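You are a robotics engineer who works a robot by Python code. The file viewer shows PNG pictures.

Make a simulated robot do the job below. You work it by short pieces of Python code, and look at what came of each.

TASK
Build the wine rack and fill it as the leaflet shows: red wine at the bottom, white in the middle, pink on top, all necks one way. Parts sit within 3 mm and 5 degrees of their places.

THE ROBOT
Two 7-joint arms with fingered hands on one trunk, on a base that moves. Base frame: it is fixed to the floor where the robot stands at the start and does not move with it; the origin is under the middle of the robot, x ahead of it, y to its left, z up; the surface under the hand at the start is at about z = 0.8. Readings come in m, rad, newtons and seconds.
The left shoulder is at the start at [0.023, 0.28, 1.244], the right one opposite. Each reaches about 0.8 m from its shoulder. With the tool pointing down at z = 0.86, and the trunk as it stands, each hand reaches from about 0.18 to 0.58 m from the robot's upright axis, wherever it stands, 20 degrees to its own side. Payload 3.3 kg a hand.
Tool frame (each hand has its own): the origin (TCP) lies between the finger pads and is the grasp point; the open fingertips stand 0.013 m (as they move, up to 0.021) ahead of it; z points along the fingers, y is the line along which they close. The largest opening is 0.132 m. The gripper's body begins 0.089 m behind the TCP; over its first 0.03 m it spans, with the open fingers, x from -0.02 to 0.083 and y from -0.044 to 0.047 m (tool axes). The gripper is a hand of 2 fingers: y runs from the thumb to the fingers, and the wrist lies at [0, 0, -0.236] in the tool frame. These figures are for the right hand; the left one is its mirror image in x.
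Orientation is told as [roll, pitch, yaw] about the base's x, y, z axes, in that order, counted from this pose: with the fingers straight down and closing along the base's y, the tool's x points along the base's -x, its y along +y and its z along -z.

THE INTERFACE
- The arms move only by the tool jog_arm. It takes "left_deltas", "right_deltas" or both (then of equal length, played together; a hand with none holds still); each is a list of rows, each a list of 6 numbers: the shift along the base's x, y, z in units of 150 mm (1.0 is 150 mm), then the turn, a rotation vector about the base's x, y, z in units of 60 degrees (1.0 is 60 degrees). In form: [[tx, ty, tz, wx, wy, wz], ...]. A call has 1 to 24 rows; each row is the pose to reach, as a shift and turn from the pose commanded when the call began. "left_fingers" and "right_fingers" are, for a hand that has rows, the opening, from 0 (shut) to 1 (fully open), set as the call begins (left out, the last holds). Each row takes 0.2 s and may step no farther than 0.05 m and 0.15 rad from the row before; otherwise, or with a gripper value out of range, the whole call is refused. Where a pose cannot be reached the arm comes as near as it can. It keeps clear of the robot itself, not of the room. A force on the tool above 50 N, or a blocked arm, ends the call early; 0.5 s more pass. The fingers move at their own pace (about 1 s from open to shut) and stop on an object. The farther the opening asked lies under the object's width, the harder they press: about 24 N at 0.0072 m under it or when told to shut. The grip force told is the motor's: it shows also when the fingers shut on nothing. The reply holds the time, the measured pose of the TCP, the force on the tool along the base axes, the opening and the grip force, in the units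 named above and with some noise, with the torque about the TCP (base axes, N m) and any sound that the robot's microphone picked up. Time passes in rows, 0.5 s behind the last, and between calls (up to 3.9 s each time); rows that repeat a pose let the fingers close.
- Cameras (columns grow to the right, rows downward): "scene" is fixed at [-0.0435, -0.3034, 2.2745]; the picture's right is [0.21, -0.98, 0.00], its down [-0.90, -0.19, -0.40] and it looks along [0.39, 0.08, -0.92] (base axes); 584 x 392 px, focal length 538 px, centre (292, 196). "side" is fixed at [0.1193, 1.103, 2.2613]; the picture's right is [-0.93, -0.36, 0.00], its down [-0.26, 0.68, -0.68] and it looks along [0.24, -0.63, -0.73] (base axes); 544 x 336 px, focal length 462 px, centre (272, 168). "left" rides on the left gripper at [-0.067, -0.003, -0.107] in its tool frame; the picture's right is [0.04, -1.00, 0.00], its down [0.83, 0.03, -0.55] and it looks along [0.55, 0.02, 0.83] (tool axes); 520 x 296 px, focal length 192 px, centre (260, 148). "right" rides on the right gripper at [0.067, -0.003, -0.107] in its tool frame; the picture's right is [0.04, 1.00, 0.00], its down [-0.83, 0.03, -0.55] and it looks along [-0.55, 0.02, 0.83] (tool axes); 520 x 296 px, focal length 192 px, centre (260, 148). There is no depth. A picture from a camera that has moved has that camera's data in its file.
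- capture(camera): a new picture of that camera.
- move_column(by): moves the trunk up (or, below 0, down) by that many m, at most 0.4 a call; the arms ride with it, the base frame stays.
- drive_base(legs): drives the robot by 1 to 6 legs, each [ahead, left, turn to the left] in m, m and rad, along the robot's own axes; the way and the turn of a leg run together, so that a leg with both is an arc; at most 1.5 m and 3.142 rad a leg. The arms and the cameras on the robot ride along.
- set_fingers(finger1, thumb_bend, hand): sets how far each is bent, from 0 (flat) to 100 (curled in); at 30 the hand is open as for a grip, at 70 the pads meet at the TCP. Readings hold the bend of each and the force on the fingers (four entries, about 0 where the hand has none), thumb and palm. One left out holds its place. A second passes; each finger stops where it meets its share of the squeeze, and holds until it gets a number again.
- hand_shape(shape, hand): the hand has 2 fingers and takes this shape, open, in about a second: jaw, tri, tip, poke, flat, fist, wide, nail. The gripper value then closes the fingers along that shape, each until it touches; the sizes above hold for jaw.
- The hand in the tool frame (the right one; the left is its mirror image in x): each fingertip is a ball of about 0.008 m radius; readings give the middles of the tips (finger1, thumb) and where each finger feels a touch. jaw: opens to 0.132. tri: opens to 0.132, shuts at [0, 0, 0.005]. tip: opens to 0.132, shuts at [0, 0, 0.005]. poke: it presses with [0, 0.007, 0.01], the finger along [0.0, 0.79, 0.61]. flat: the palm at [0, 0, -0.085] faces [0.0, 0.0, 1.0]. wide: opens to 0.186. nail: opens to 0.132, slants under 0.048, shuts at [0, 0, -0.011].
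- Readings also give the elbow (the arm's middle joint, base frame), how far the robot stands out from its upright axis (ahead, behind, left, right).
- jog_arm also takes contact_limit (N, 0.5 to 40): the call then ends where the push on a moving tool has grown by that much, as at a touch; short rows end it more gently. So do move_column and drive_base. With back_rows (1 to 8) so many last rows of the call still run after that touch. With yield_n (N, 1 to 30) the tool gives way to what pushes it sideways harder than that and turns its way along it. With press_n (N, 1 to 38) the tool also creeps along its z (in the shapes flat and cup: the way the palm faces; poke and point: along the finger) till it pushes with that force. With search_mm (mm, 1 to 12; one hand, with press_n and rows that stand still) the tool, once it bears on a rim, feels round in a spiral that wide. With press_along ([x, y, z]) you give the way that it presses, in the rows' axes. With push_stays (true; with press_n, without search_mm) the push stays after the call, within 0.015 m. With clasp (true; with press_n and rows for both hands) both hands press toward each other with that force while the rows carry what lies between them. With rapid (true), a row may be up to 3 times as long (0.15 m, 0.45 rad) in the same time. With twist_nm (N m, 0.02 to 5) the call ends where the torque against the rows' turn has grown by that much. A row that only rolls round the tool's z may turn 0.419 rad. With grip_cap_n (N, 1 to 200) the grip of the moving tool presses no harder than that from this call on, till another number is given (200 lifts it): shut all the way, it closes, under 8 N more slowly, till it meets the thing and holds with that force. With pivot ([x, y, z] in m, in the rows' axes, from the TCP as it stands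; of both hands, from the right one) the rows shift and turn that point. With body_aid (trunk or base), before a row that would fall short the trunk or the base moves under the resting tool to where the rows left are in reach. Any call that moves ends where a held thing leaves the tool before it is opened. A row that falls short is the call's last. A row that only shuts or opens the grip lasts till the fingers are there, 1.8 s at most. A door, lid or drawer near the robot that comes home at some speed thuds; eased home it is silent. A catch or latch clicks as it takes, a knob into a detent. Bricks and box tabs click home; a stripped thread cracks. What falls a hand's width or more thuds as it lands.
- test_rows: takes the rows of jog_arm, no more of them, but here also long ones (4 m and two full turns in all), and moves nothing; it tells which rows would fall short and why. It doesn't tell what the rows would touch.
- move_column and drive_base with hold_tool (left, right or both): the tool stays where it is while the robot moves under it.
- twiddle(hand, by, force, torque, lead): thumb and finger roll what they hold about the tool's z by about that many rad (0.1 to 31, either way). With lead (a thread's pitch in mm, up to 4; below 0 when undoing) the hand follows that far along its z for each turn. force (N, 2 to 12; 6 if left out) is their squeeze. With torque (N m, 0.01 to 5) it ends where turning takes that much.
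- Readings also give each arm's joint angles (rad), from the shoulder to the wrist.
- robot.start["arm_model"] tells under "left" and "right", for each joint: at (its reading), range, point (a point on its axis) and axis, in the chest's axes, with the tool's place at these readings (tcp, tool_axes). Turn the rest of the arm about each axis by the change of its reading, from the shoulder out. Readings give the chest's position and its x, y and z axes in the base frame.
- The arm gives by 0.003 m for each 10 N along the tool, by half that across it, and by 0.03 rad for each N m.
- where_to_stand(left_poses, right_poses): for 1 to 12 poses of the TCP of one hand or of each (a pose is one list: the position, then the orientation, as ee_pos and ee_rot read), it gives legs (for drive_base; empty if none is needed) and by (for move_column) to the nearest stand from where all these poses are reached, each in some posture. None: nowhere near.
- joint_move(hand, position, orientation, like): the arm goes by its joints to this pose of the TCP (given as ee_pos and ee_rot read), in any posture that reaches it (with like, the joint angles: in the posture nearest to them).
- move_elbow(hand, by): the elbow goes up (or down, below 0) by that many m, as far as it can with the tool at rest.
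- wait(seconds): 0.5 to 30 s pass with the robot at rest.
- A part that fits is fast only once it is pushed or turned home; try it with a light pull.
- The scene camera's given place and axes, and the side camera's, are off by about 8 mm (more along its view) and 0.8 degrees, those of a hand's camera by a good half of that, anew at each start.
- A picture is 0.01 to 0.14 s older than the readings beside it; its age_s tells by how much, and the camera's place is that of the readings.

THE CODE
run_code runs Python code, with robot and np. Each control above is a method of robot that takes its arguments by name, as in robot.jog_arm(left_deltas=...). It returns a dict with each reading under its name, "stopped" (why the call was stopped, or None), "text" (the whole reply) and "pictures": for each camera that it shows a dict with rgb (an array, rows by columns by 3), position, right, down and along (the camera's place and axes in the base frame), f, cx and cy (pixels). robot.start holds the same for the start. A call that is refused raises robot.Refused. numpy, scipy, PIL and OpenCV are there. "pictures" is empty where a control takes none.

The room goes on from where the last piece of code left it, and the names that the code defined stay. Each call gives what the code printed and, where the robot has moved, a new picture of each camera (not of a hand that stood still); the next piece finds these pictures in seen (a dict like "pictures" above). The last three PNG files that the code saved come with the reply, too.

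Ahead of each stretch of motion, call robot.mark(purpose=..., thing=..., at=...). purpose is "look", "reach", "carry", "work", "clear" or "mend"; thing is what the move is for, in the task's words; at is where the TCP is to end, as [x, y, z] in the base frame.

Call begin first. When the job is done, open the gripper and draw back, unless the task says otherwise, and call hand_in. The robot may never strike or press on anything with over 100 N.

Request:
begin()

```text
The code runs in /workdir/runs/start0.
t: 0.0
left_ee_pos: [0.4519, 0.1365, 1.1101]
left_ee_rot: [0.002, 0.001, 0.0]
left_ft_force: [-0.3, -0.1, 0.5]
left_ft_torque: [0.01, 0.01, -0.01]
left_width: 0.1322
left_finger_force: 0.0
left_shape: jaw
left_bend: [30.0, 30.0]
left_finger forces: [0.1, 0.0, 0.0, 0.0, 0.0, 0.0]
left_fingertips: [[0.0006, 0.0737, 0.0053], [0.0, -0.075, 0.0054]]
left_joint angles: [2.265, -0.007, -2.199, 1.201, -1.258, 0.85, -2.019]
left_elbow: [0.2568, 0.2541, 1.4154]
right_ee_pos: [0.2861, -0.1977, 1.1361]
right_ee_rot: [0.0, 0.002, -0.004]
right_ft_force: [0.1, 0.6, -1.4]
right_ft_torque: [0.04, 0.02, -0.01]
right_width: 0.132
right_finger_force: 0.0
right_shape: jaw
right_bend: [30.0, 30.0]
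right_finger forces: [0.0, 0.1, 0.1, 0.0, 0.1, 0.0]
right_fingertips: [[0.0008, 0.0739, 0.0049], [0.0003, -0.0742, 0.0049]]
right_joint angles: [2.346, 0.522, -1.627, 2.166, -1.457, 0.723, 1.67]
right_elbow: [0.218, -0.4011, 1.4275]
trunk travel left (down, up): [-0.525, 0.236]
robot x, y, heading: [-0.0022, 0.0011, 0.001]
stands out: [0.544, 0.28, 0.343, 0.459]
chest position: [0.0077, -0.0004, 1.2437]
chest axes: [[0.9998, 0.0, -0.0183], [0.0, 1.0, 0.0007], [0.0183, -0.0007, 0.9998]]
at 0 s; pictures: scene, right, left, side
```

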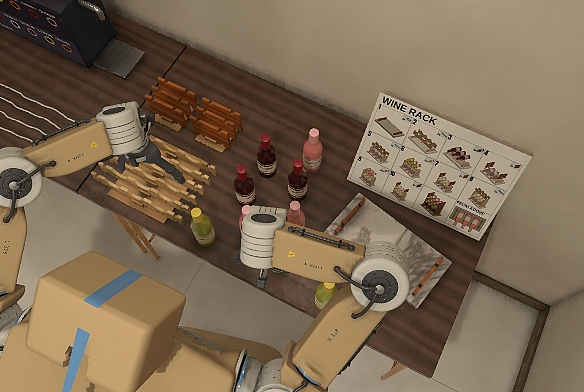

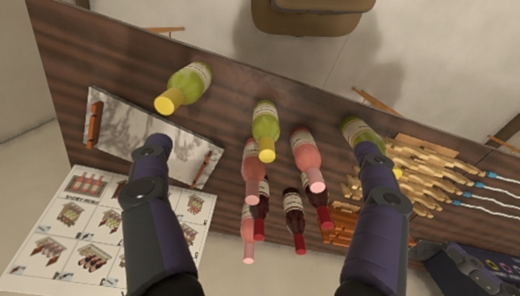

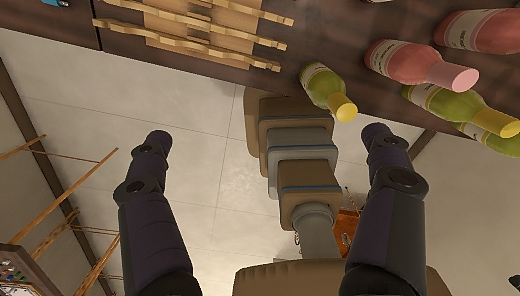

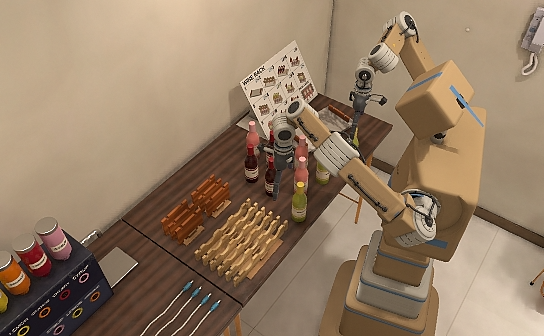

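```python
from PIL import Image
import cv2, os
print(os.getcwd())
print(robot.start.keys())
P=robot.start['pictures']
for k,v in P.items():
    print(k,{a:b for a,b in v.items() if a!='rgb'})
    Image.fromarray(v['rgb']).save(f'{k}0.png')
def crop(pic,box,s,name):
    im=Image.fromarray(pic['rgb'] if isinstance(pic,dict) else pic).crop(box)
    im=im.resize((int(im.width*s),int(im.height*s)),Image.LANCZOS); im.save(name)
crop(P['scene'],(335,80,545,250),6,'a.png')
crop(P['scene'],(70,60,330,270),5,'b.png')
crop(P['right'],(0,60,260,296),5,'c.png')
print(robot.start['arm_model'])
```

```text
/workdir/runs/start0
dict_keys(['stopped', 'text', 't', 'left_ee_pos', 'left_ee_rot', 'left_ft_force', 'left_ft_torque', 'left_width', 'left_finger_force', 'left_shape', 'left_bend', 'left_finger forces', 'left_fingertips', 'left_joint angles', 'left_elbow', 'right_ee_pos', 'right_ee_rot', 'right_ft_force', 'right_ft_torque', 'right_width', 'right_finger_force', 'right_shape', 'right_bend', 'right_finger forces', 'right_fingertips', 'right_joint angles', 'right_elbow', 'trunk travel left (down, up)', 'robot x, y, heading', 'stands out', 'chest position', 'chest axes', 'pictures', 'arm_model'])
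scene {'position': array([-0.0435, -0.3034,  2.2745]), 'right': array([ 0.2079, -0.9782,  0.    ]), 'down': array([-0.8955, -0.1903, -0.4024]), 'along': array([ 0.3936,  0.0837, -0.9155]), 'f': 538.5, 'cx': 292.0, 'cy': 196.0, 'age_s': 0.041}
right {'position': array([ 0.2192, -0.2005,  1.2421]), 'right': array([-0.0399,  0.9992,  0.0014]), 'down': array([0.8328, 0.0325, 0.5527]), 'along': array([ 0.5521,  0.0232, -0.8334]), 'f': 192.3, 'cx': 260.0, 'cy': 148.0, 'age_s': 0.027}
left {'position': array([0.5179, 0.1331, 1.2155]), 'right': array([-0.0418, -0.9992, -0.0017]), 'down': array([-0.8321,  0.0338,  0.5536]), 'along': array([-0.5531,  0.0246, -0.8328]), 'f': 192.3, 'cx': 260.0, 'cy': 148.0, 'age_s': 0.049}
side {'position': array([0.1193, 1.103 , 2.2613]), 'right': array([-0.9333, -0.3592,  0.    ]), 'down': array([-0.2636,  0.6849, -0.6793]), 'along': array([ 0.244 , -0.634 , -0.7338]), 'f': 461.6, 'cx': 272.0, 'cy': 168.0, 'age_s': 0.048}
{'left': {'at': [2.26474, -0.00681, -2.19877, 1.20096, -1.25803, 0.8491, -2.0197], 'range': [[-1.15192, 2.96706], [-0.40143, 2.56563], [-2.56563, 2.56563], [0.03491, 2.51327], [-1.46608, 1.46608], [-2.00713, 2.00713], [-3.00197, 3.00197]], 'point': [[0.0154, 0.215, 0.0008], [0.0154, 0.2811, 0.0007], [0.0824, 0.2805, 0.0568], [0.2491, 0.2563, 0.175], [0.3893, 0.1145, 0.1588], [0.4381, 0.1376, 0.1131], [0.4393, 0.1376, 0.0581]], 'axis': [[0.0, -1.0, 0.0007], [-0.6424, 0.0005, 0.7664], [-0.7664, 0.0063, -0.6424], [0.5229, 0.5871, -0.618], [-0.5796, -0.2867, -0.7628], [-0.4338, 0.901, -0.009], [-0.0206, 0.0001, 0.9998]], 'slides': [False, False, False, False, False, False, False], 'tcp': [0.443, 0.1376, -0.1232], 'tool_axes': [[-0.9998, 0.0001, -0.0206], [0.0001, 1.0, -0.0001], [0.0206, -0.0001, -0.9998]]}, 'right': {'at': [2.34502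, 0.5215, -1.62665, 2.16648, -1.4577, 0.72309, 1.66993], 'range': [[-1.15192, 2.96706], [-0.40143, 2.56563], [-2.56563, 2.56563], [0.03491, 2.51327], [-1.46608, 1.46608], [-2.00713, 2.00713], [-3.00197, 3.00197]], 'point': [[0.0154, -0.2133, 0.0011], [0.0154, -0.2794, 0.0011], [0.0694, -0.3229, 0.0543], [0.2064, -0.3998, 0.1871], [0.223, -0.2005, 0.1893], [0.2708, -0.196, 0.1372], [0.2719, -0.196, 0.0822]], 'axis': [[0.0, -1.0, 0.0007], [0.7018, -0.0005, -0.7124], [0.6177, -0.4977, 0.6088], [-0.6808, 0.0489, 0.7308], [0.7321, 0.0738, 0.6772], [-0.0975, 0.9952, -0.0031], [0.021, -0.0011, -0.9998]], 'slides': [False, False, False, False, False, False, False], 'tcp': [0.2757, -0.1962, -0.0991], 'tool_axes': [[-0.9998, 0.0014, -0.021], [0.0015, 1.0, -0.001], [0.021, -0.0011, -0.9998]]}}
at 0 s; pictures: a.png, b.png, c.png
```

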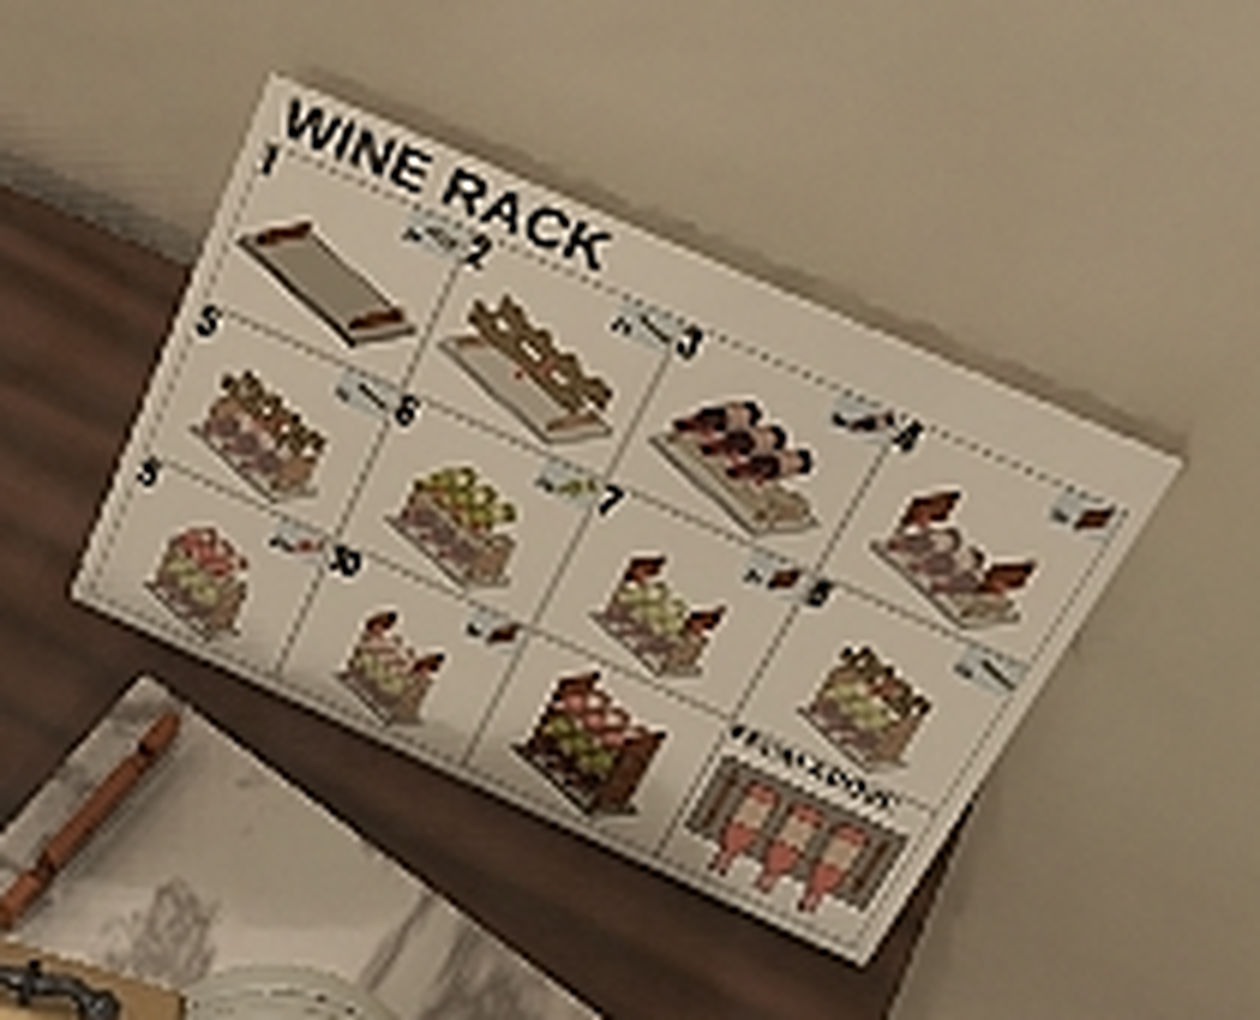

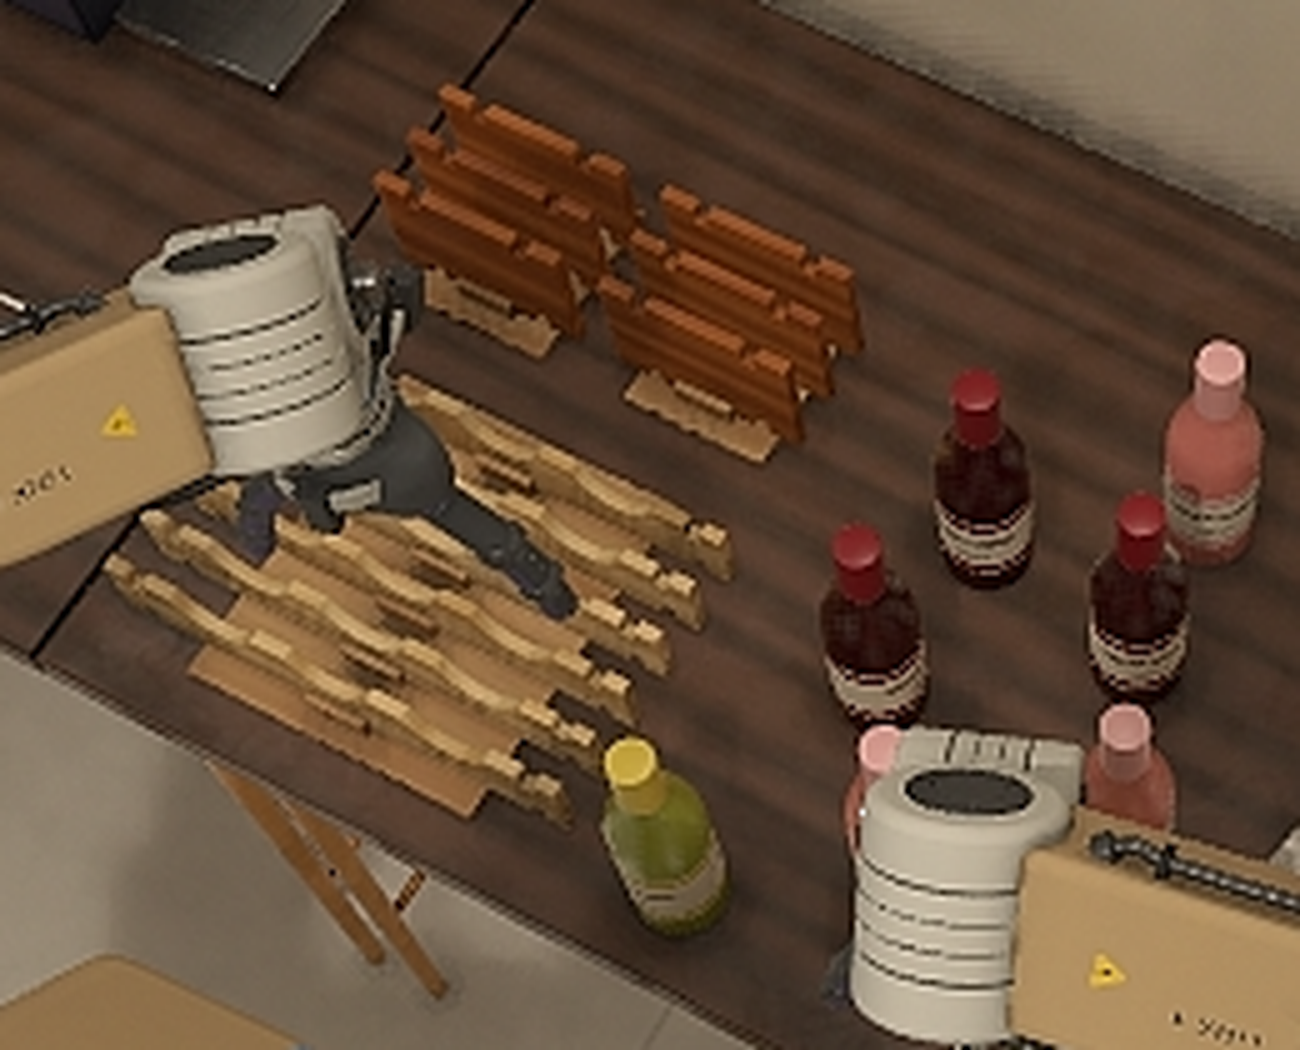

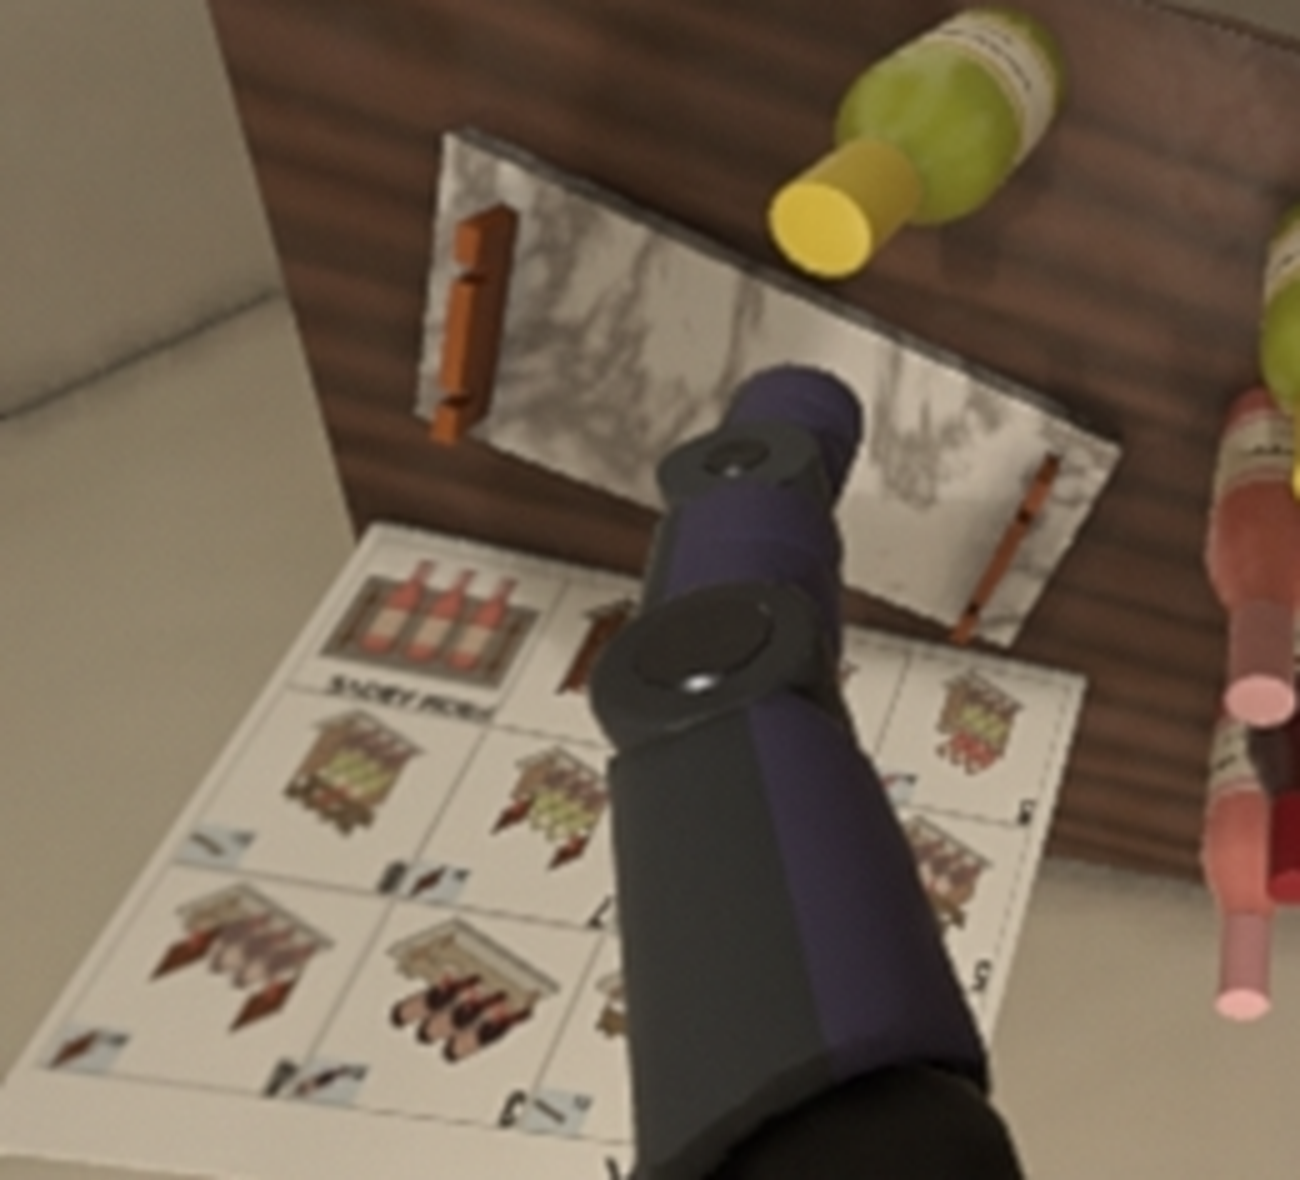

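```python
import time
def avg(cam,n=8):
    ps=[]
    for i in range(n):
        r=robot.capture(camera=cam); ps.append(r['pictures'][cam])
    p=dict(ps[-1]); p['rgb']=np.clip(np.mean([q['rgb'].astype(float) for q in ps],0)+.5,0,255).astype(np.uint8)
    for k in ['position','right','down','along']: p[k]=np.mean([q[k] for q in ps],0)
    return p
t=time.time()
A0={c:avg(c) for c in ['scene','side','left','right']}
print(time.time()-t)
import pickle
pickle.dump(A0,open('A0.pkl','wb'))
def crop(pic,box,s,name,gain=1.0,grid=0):
    a=pic['rgb'] if isinstance(pic,dict) else pic
    a=np.clip(a.astype(float)*gain,0,255).astype(np.uint8)
    im=Image.fromarray(a).crop(box)
    im=im.resize((int(im.width*s),int(im.height*s)),Image.BICUBIC)
    if grid:
        from PIL import ImageDraw
        d=ImageDraw.Draw(im)
        for x in range((box[0]//grid+1)*grid,box[2],grid):
            X=(x-box[0]+.5)*s; d.line([(X,0),(X,8)],fill=(0,255,255)); d.text((X+2,8),str(x),fill=(0,255,255))
        for y in range((box[1]//grid+1)*grid,box[3],grid):
            Y=(y-box[1]+.5)*s; d.line([(0,Y),(8,Y)],fill=(0,255,255)); d.text((10,Y-4),str(y),fill=(0,255,255))
    im.save(name)
crop(A0['side'],(140,150,320,300),7,'a.png',1.3,10)
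crop(A0['side'],(220,30,400,200),7,'b.png',1.3,10)
crop(A0['left'],(80,0,520,160),3,'c.png',1.2,20)
```

```text
17.02424168586731
at 0 s; pictures: a.png, b.png, c.png
```

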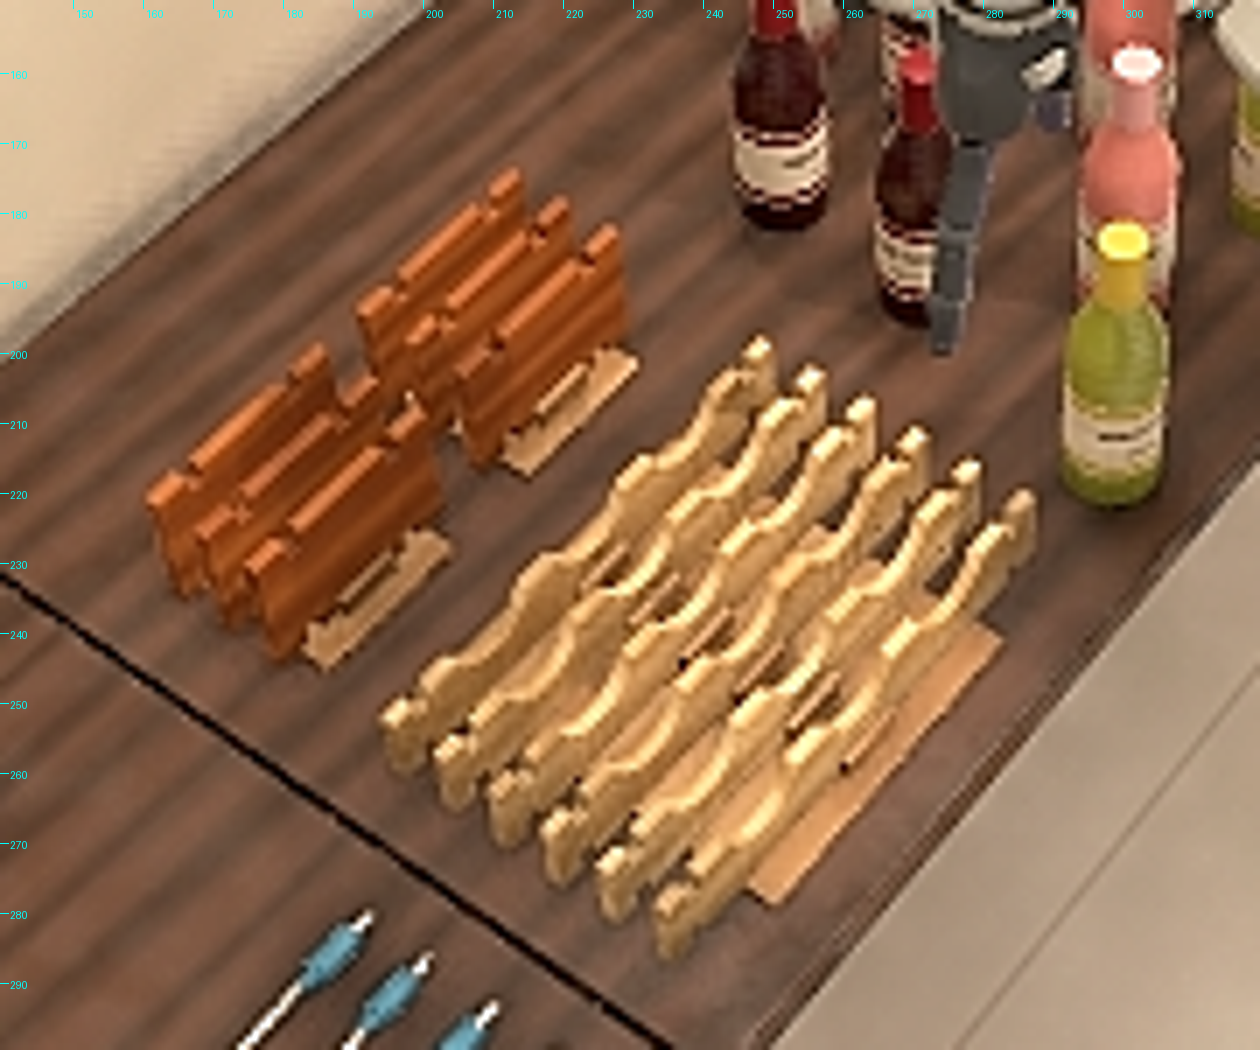

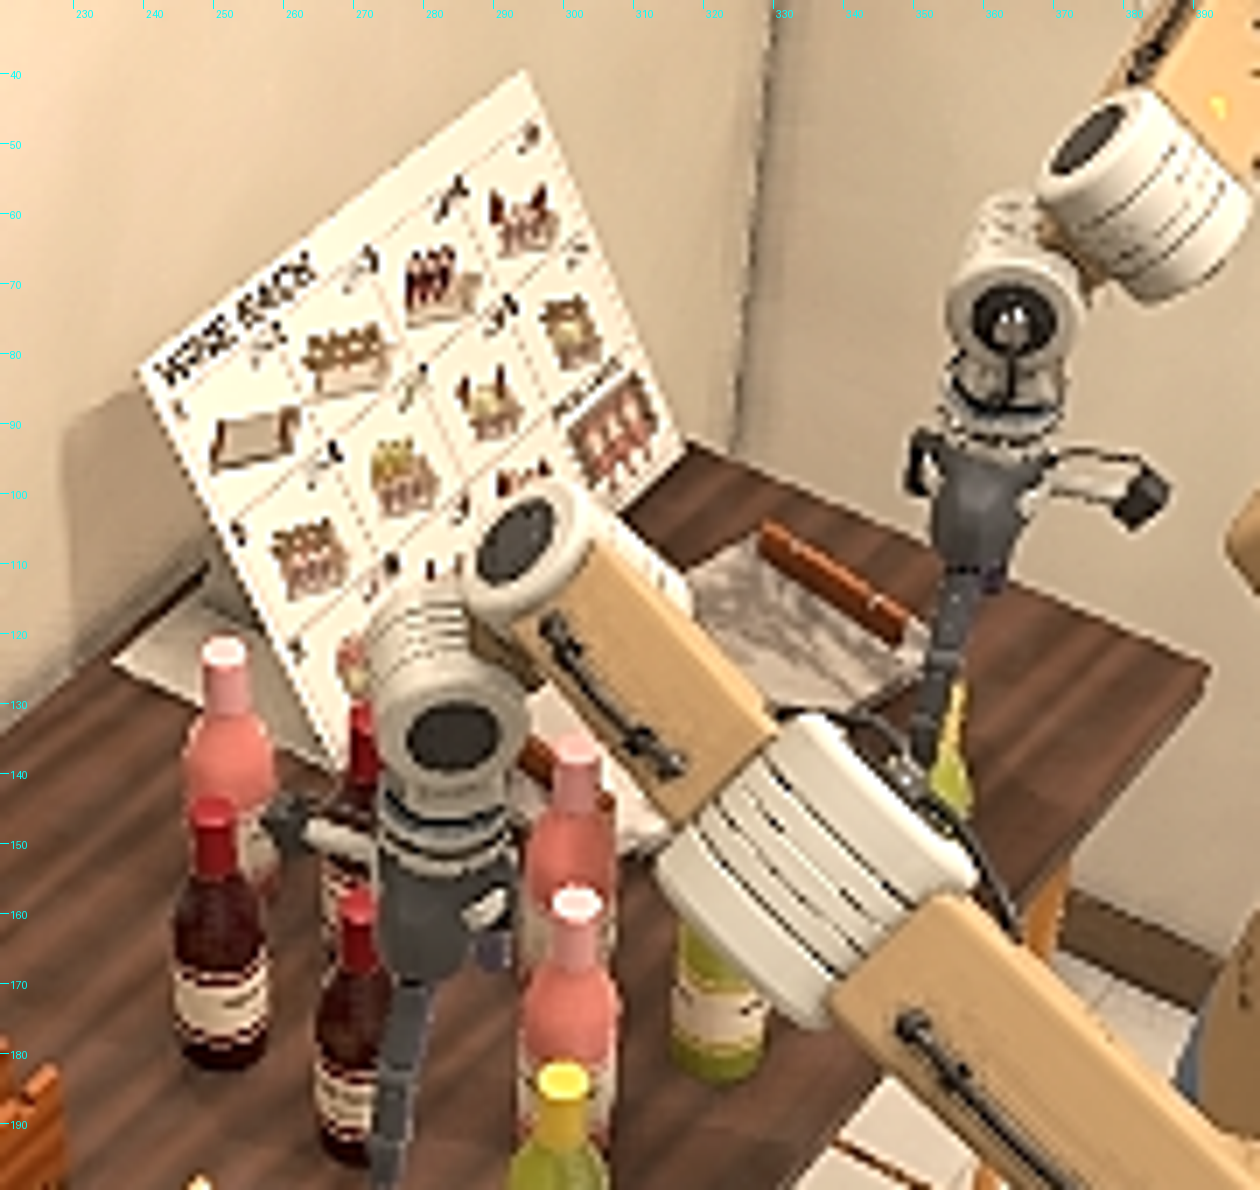

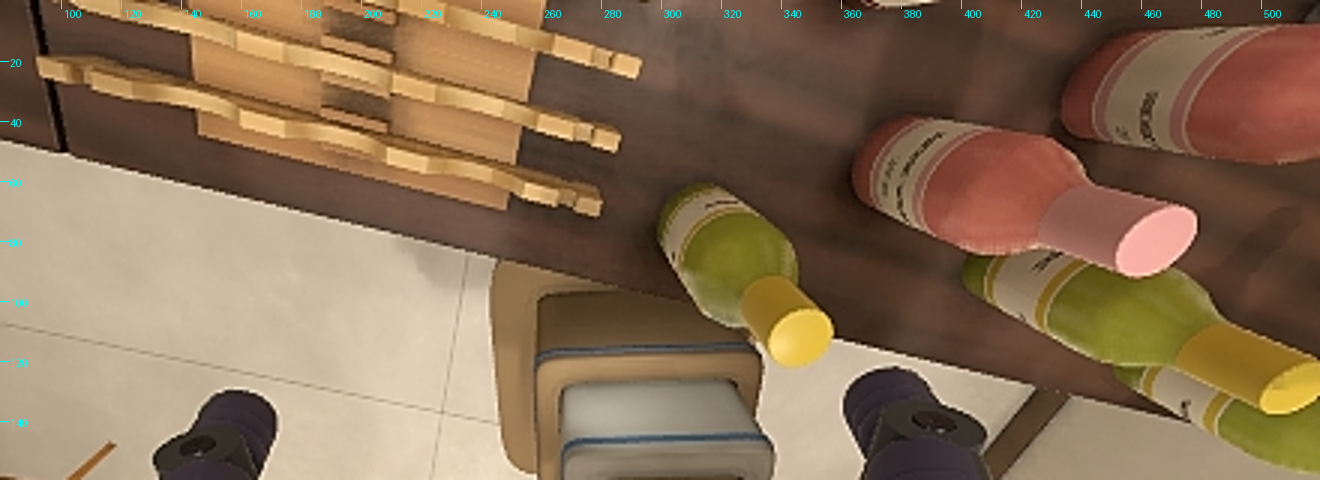

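```python
crop(A0['right'],(210,80,470,280),5,'a.png',1.3,10)
crop(A0['scene'],(180,115,350,315),6,'b.png',1.3,10)
crop(A0['scene'],(310,180,490,380),6,'c.png',1.3,10)
```

```text
at 0 s; pictures: a.png, b.png, c.png
```

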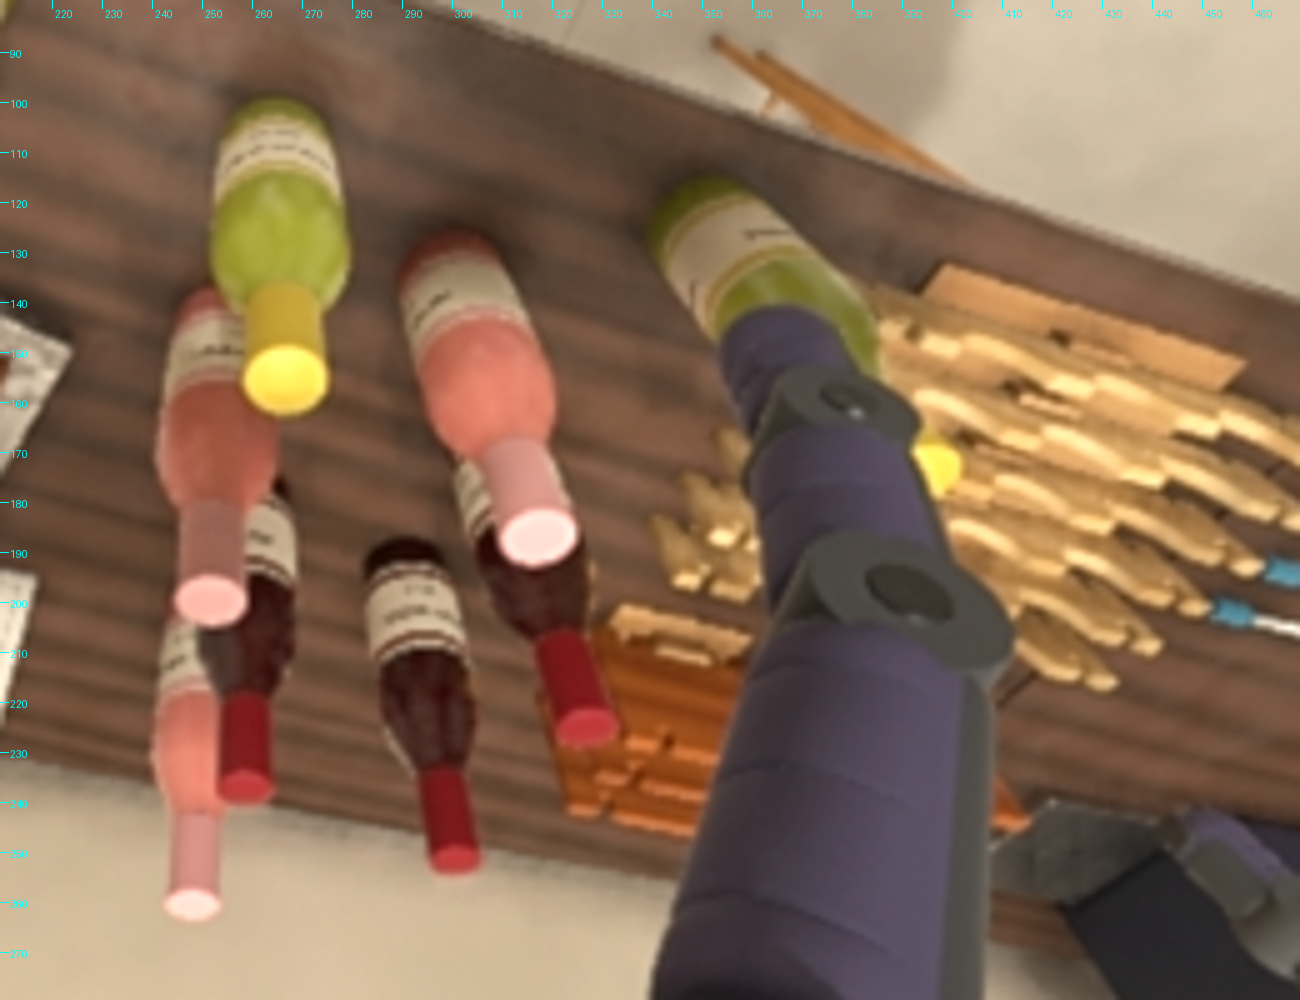

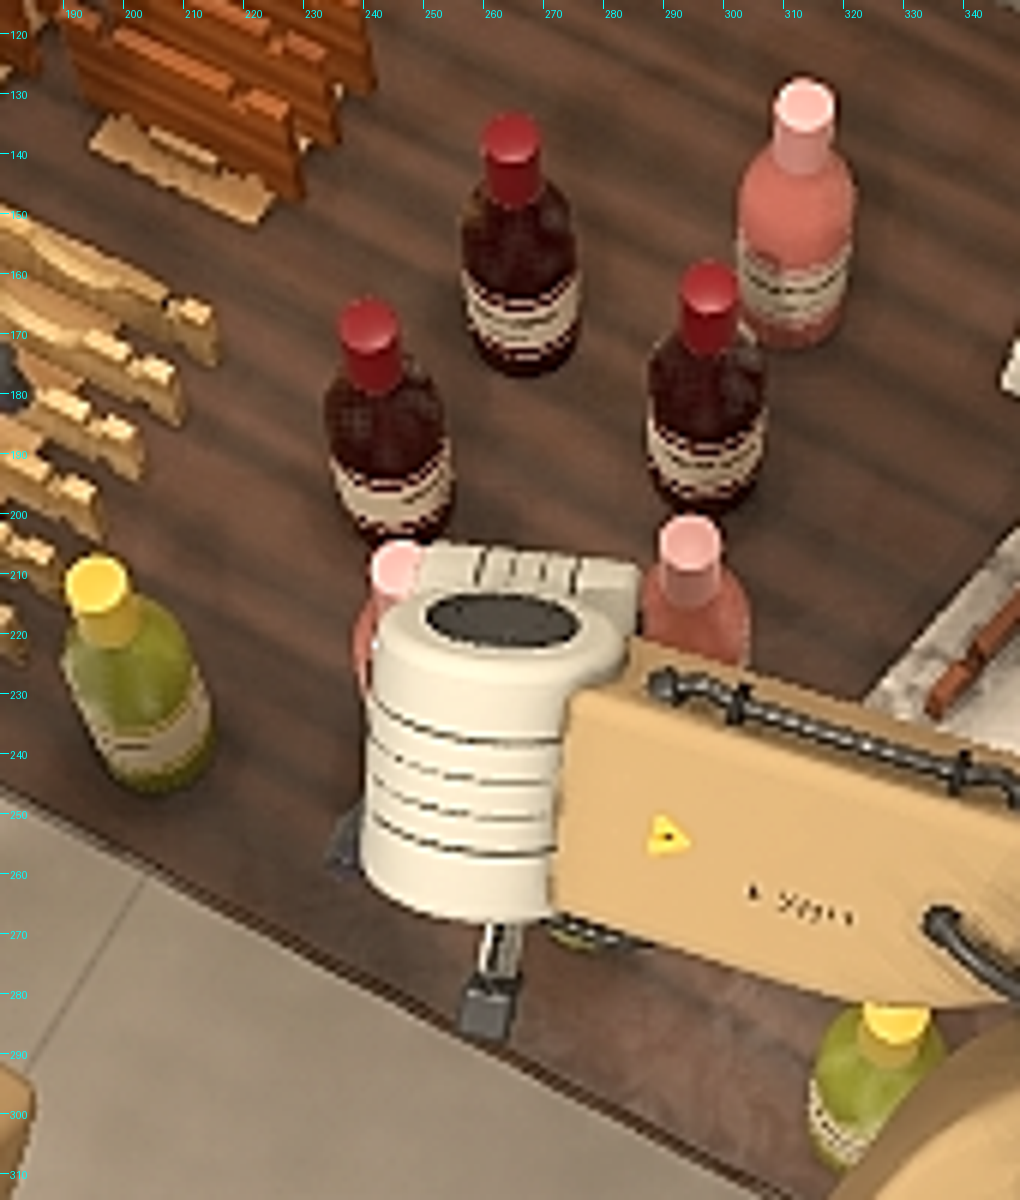

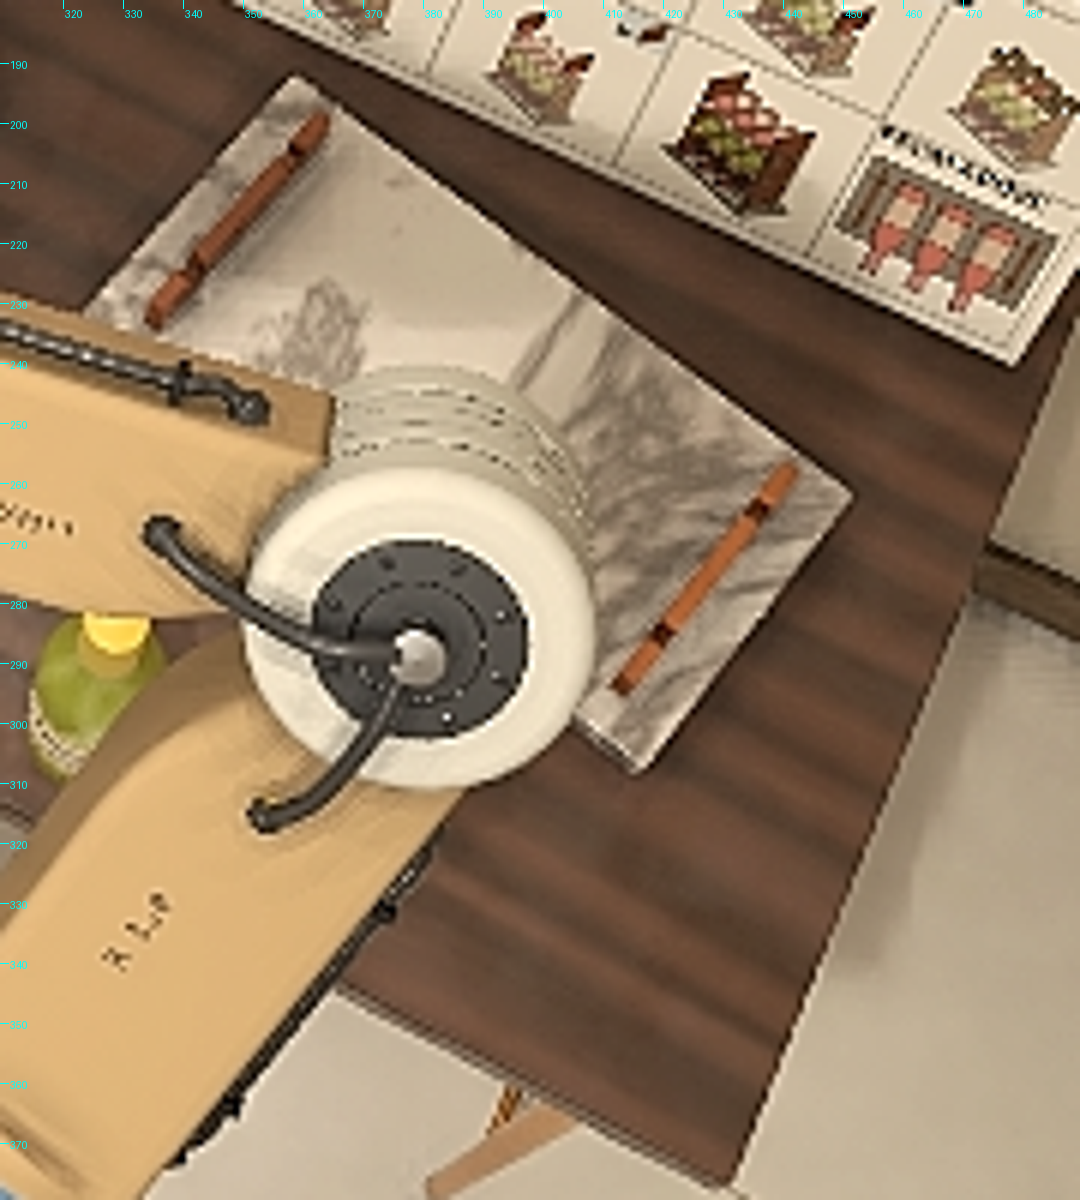

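```python
from scipy.spatial.transform import Rotation as Rot
from scipy.optimize import least_squares
np.set_printoptions(precision=4,suppress=True,linewidth=160)
def camR(p): return np.array([p['right'],p['down'],p['along']]).T   # cam->world
def orth(M):
    U,S,V=np.linalg.svd(M); return U@V
def corr(p,d):
    # d: 6 (shift in cam axes, rotvec in cam axes)
    R=orth(camR(p)); q=dict(p); q['position']=np.array(p['position'])+R@d[:3]
    R2=R@Rot.from_rotvec(d[3:]).as_matrix(); q['right'],q['down'],q['along']=R2.T; return q
def proj(p,X):
    X=np.asarray(X,float); c=(X-p['position'])@camR(p)
    return np.stack([p['cx']+p['f']*c[...,0]/c[...,2],p['cy']+p['f']*c[...,1]/c[...,2]],-1)
def ray(p,uv):
    d=camR(p)@np.array([(uv[0]-p['cx'])/p['f'],(uv[1]-p['cy'])/p['f'],1]); return d/np.linalg.norm(d)
def atz(p,uv,z):
    d=ray(p,uv); return p['position']+d*(z-p['position'][2])/d[2]
def tri(l):
    M=np.zeros((3,3));b=np.zeros(3)
    for p,uv in l:
        d=ray(p,uv);Q=np.eye(3)-np.outer(d,d);M+=Q;b+=Q@p['position']
    return np.linalg.solve(M,b)
obs={
'R1':{'scene':(241.5,168.7),'right':(327.2,225.2),'side':(271.1,159.3)},
'R2':{'scene':(265.2,138),'right':(301,251.6),'side':(250.3,146)},
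'R3':{'scene':(298.2,162.7),'right':(259,237.2)},
'P3':{'scene':(314,132.3),'right':(248.4,261),'side':(252,123.1)},
'P2':{'scene':(295,205.2),'right':(252.2,200),'side':(302.3,136.9)},
'P1':{'scene':(246.8,209.5),'right':(317.6,187.4),'side':(302.3,159),'left':(465.7,80.3)},
'W1':{'scene':(196.2,212.3),'right':(395.6,173),'side':(300.4,184.4),'left':(346.7,112.3)},
'W2':{'right':(267.2,155.8),'left':(511.7,129.3)},
'W3':{'scene':(329.3,283.8),'right':(164,106)},
'bNR':{'scene':(416.2,308.3),'right':(89.2,86.6)},
'bFR':{'scene':(452.2,262.3),'right':(83.2,142.4)},
'lTL':{'scene':(380.5,92),'side':(239.3,83)},
'lTR':{'scene':(532.7,156.3),'side':(294.7,39.9)},
'lBR':{'scene':(478.8,241),'side':(318.3,93.3),'right':(74.4,164.8)},
'lBL':{'scene':(347,179.5),'right':(217.2,196)},
'tNR':{'scene':(431.7,377.8),'side':(393.1,125.4)},
}
cams=['scene','side','left','right']
names=list(obs)
X0=np.array([tri([(A0[c],uv) for c,uv in obs[n].items()]) for n in names])
sig={'scene':[.005,.005,.008]+[.009]*3,'side':[.005,.005,.008]+[.009]*3,'left':[.003,.003,.004]+[.005]*3,'right':[.003,.003,.004]+[.005]*3}
def res(x):
    D=x[:24].reshape(4,6);X=x[24:].reshape(-1,3);r=[]
    C={c:corr(A0[c],D[i]) for i,c in enumerate(cams)}
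    for i,n in enumerate(names):
        for c,uv in obs[n].items(): r+=list((proj(C[c],X[i])-uv)/0.4)
    for i,c in enumerate(cams): r+=list(D[i]/sig[c])
    r+=list((X[:9,2]-X[:9,2].mean())/0.0005)
    return np.array(r)
s=least_squares(res,np.r_[np.zeros(24),X0.ravel()],loss='soft_l1')
D=s.x[:24].reshape(4,6);X=s.x[24:].reshape(-1,3);print(D)
CAL={c:D[i] for i,c in enumerate(cams)}
C0={c:corr(A0[c],CAL[c]) for c in cams}
for i,n in enumerate(names): print(n,X0[i],X[i],[np.round(proj(C0[c],X[i])-uv,1).tolist() for c,uv in obs[n].items()])
from PIL import ImageDraw
def ortho(p,z,xr,yr,res_,name,gain=1.3,g=0.05):
    # picture: up = +x, left = +y
    xs=np.arange(xr[1],xr[0],-res_); ys=np.arange(yr[1],yr[0],-res_)
    G=np.stack(list(np.meshgrid(xs,ys,indexing='ij'))+[np.full((len(xs),len(ys)),z)],-1)
    uv=proj(p,G).astype(np.float32)-.5
    im=cv2.remap(p['rgb'],uv[...,0],uv[...,1],cv2.INTER_CUBIC)
    im=Image.fromarray(np.clip(im*gain,0,255).astype(np.uint8)); d=ImageDraw.Draw(im)
    for x in np.arange(np.ceil(xr[0]/g)*g,xr[1],g):
        for y in np.arange(np.ceil(yr[0]/g)*g,yr[1],g):
            U=(yr[1]-y)/res_;V=(xr[1]-x)/res_; d.line([(U-2,V),(U+2,V)],fill=(0,255,255)); d.line([(U,V-2),(U,V+2)],fill=(0,255,255))
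        d.text((2,(xr[1]-x)/res_-5),'%.2f'%x,fill=(0,255,255))
    for y in np.arange(np.ceil(yr[0]/g)*g,yr[1],g): d.text(((yr[1]-y)/res_-12,2),'%.2f'%y,fill=(0,255,255))
    if name: im.save(name)
    return im
ortho(C0['scene'],0.8,(0.0,1.0),(-0.85,0.55),0.001,'a.png')
```

```text
[[ 0.0022 -0.0007  0.0144  0.0058  0.0074 -0.0034]
 [ 0.0015 -0.0027  0.0004  0.0054 -0.0024  0.0049]
 [-0.003  -0.0023 -0.0032  0.0014  0.0005 -0.0073]
 [-0.0005 -0.0038 -0.0047  0.0058 -0.0128  0.0029]]
R1 [ 0.563  -0.0404  0.9923] [ 0.5685 -0.0501  0.9926] [[0.1, 0.1], [0.1, 0.3], [0.2, -0.1]]
R2 [ 0.6656 -0.0798  0.993 ] [ 0.6725 -0.09    0.9927] [[0.1, 0.0], [0.2, 0.1], [0.1, -0.3]]
R3 [ 0.5973 -0.1855  1.0099] [ 0.6174 -0.1929  0.9928] [[0.1, 0.1], [0.1, 0.1]]
P3 [ 0.7094 -0.2051  0.9953] [ 0.7185 -0.2164  0.993 ] [[0.3, -0.1], [0.3, -0.6], [-0.1, -0.1]]
P2 [ 0.4891 -0.1995  0.9949] [ 0.4961 -0.2094  0.9929] [[0.0, -0.1], [-0.0, -0.0], [0.0, 0.2]]
P1 [ 0.4521 -0.0846  0.9964] [ 0.4577 -0.0922  0.9931] [[0.1, 0.2], [0.1, -0.3], [-0.1, 0.0], [0.0, -0.2]]
W1 [0.418  0.039  0.9938] [0.4229 0.033  0.9928] [[-0.5, 0.2], [-0.6, 1.1], [0.1, 0.1], [-0.1, 0.2]]
W2 [ 0.3913 -0.1809  1.0004] [ 0.3922 -0.1862  0.9929] [[0.0, -0.0], [0.0, -0.0]]
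W3 [ 0.3046 -0.3202  1.0081] [ 0.3135 -0.3319  0.9928] [[-0.1, -0.6], [-0.1, -0.2]]
bNR [ 0.3415 -0.5678  0.8158] [ 0.3437 -0.5772  0.818 ] [[0.0, -0.2], [-0.0, -0.1]]
bFR [ 0.4887 -0.6485  0.8178] [ 0.4926 -0.6611  0.8166] [[0.0, 0.2], [0.0, 0.2]]
lTL [ 0.8352 -0.3623  1.0477] [ 0.8396 -0.3705  1.0583] [[-0.0, 0.1], [-0.1, -0.1]]
lTR [ 0.7242 -0.7749  1.0445] [ 0.7263 -0.7758  1.0611] [[-0.0, 0.1], [-0.1, -0.1]]
lBR [ 0.5709 -0.7182  0.8083] [ 0.5758 -0.7318  0.8087] [[0.0, -0.1], [0.1, 0.6], [-0.1, 0.0]]
lBL [ 0.6618 -0.3154  0.839 ] [ 0.6886 -0.33    0.8087] [[-0.3, -0.2], [-0.3, -0.2]]
tNR [ 0.1666 -0.6358  0.7858] [ 0.177  -0.6417  0.7958] [[-0.0, 0.0], [-0.1, -0.0]]
at 0 s; pictures: a.png
```

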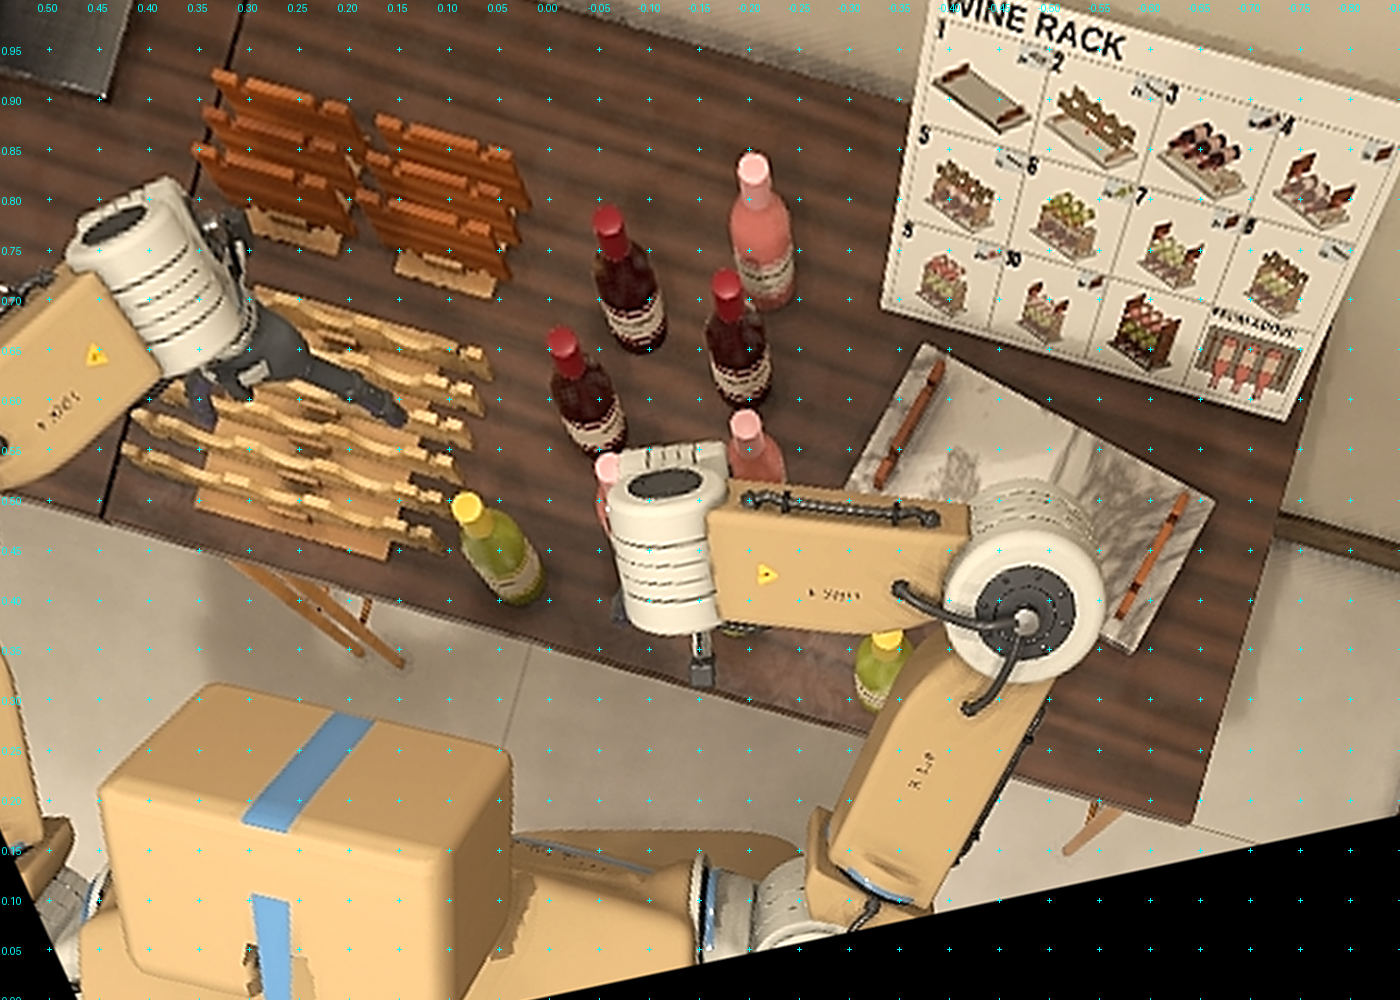

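```python
crop(A0['side'],(300,0,544,336),4,'a.png',1.1,20)
crop(A0['left'],(200,60,420,296),5,'b.png',1.3,10)
crop(A0['scene'],(80,65,260,235),7,'c.png',1.3,10)
for uv in [(157,257),(147,254)]: print('leg',atz(C0['scene'],uv,0))
print('leg',atz(C0['scene'],(381,378),0))
print('corner',atz(C0['scene'],(548,308),0), atz(C0['scene'],(520,392),0))
for P_ in [[0.80,0.26,0.88,0,0,-0.27],[0.49,-0.475,0.86,0,0,-0.5]]:
    for h in ['left','right']:
        r=robot.where_to_stand(**{h+'_poses':[P_]}); print(h,P_,r.get('text'))
```

```text
leg [0.5446 0.4035 0.    ]
leg [0.5485 0.4504 0.    ]
leg [ 0.25   -0.6262  0.    ]
corner [ 0.6768 -1.2772  0.    ] [ 0.3129 -1.1741  0.    ]
left [0.8, 0.26, 0.88, 0, 0, -0.27] legs: [[0.225, 0.075, 0.0], [0.0, 0.0, -0.524]]
by: 0.0
right [0.8, 0.26, 0.88, 0, 0, -0.27] legs: [[0.225, 0.375, 0.0], [0.0, 0.0, 0.524]]
by: 0.0
left [0.49, -0.475, 0.86, 0, 0, -0.5] legs: [[0.075, -0.375, 0.0], [0.0, 0.0, -0.524]]
by: 0.0
right [0.49, -0.475, 0.86, 0, 0, -0.5] legs: [[0.075, -0.075, 0.0]]
by: 0.0
at 0 s; pictures: scene, side, a.png, b.png, c.png
```

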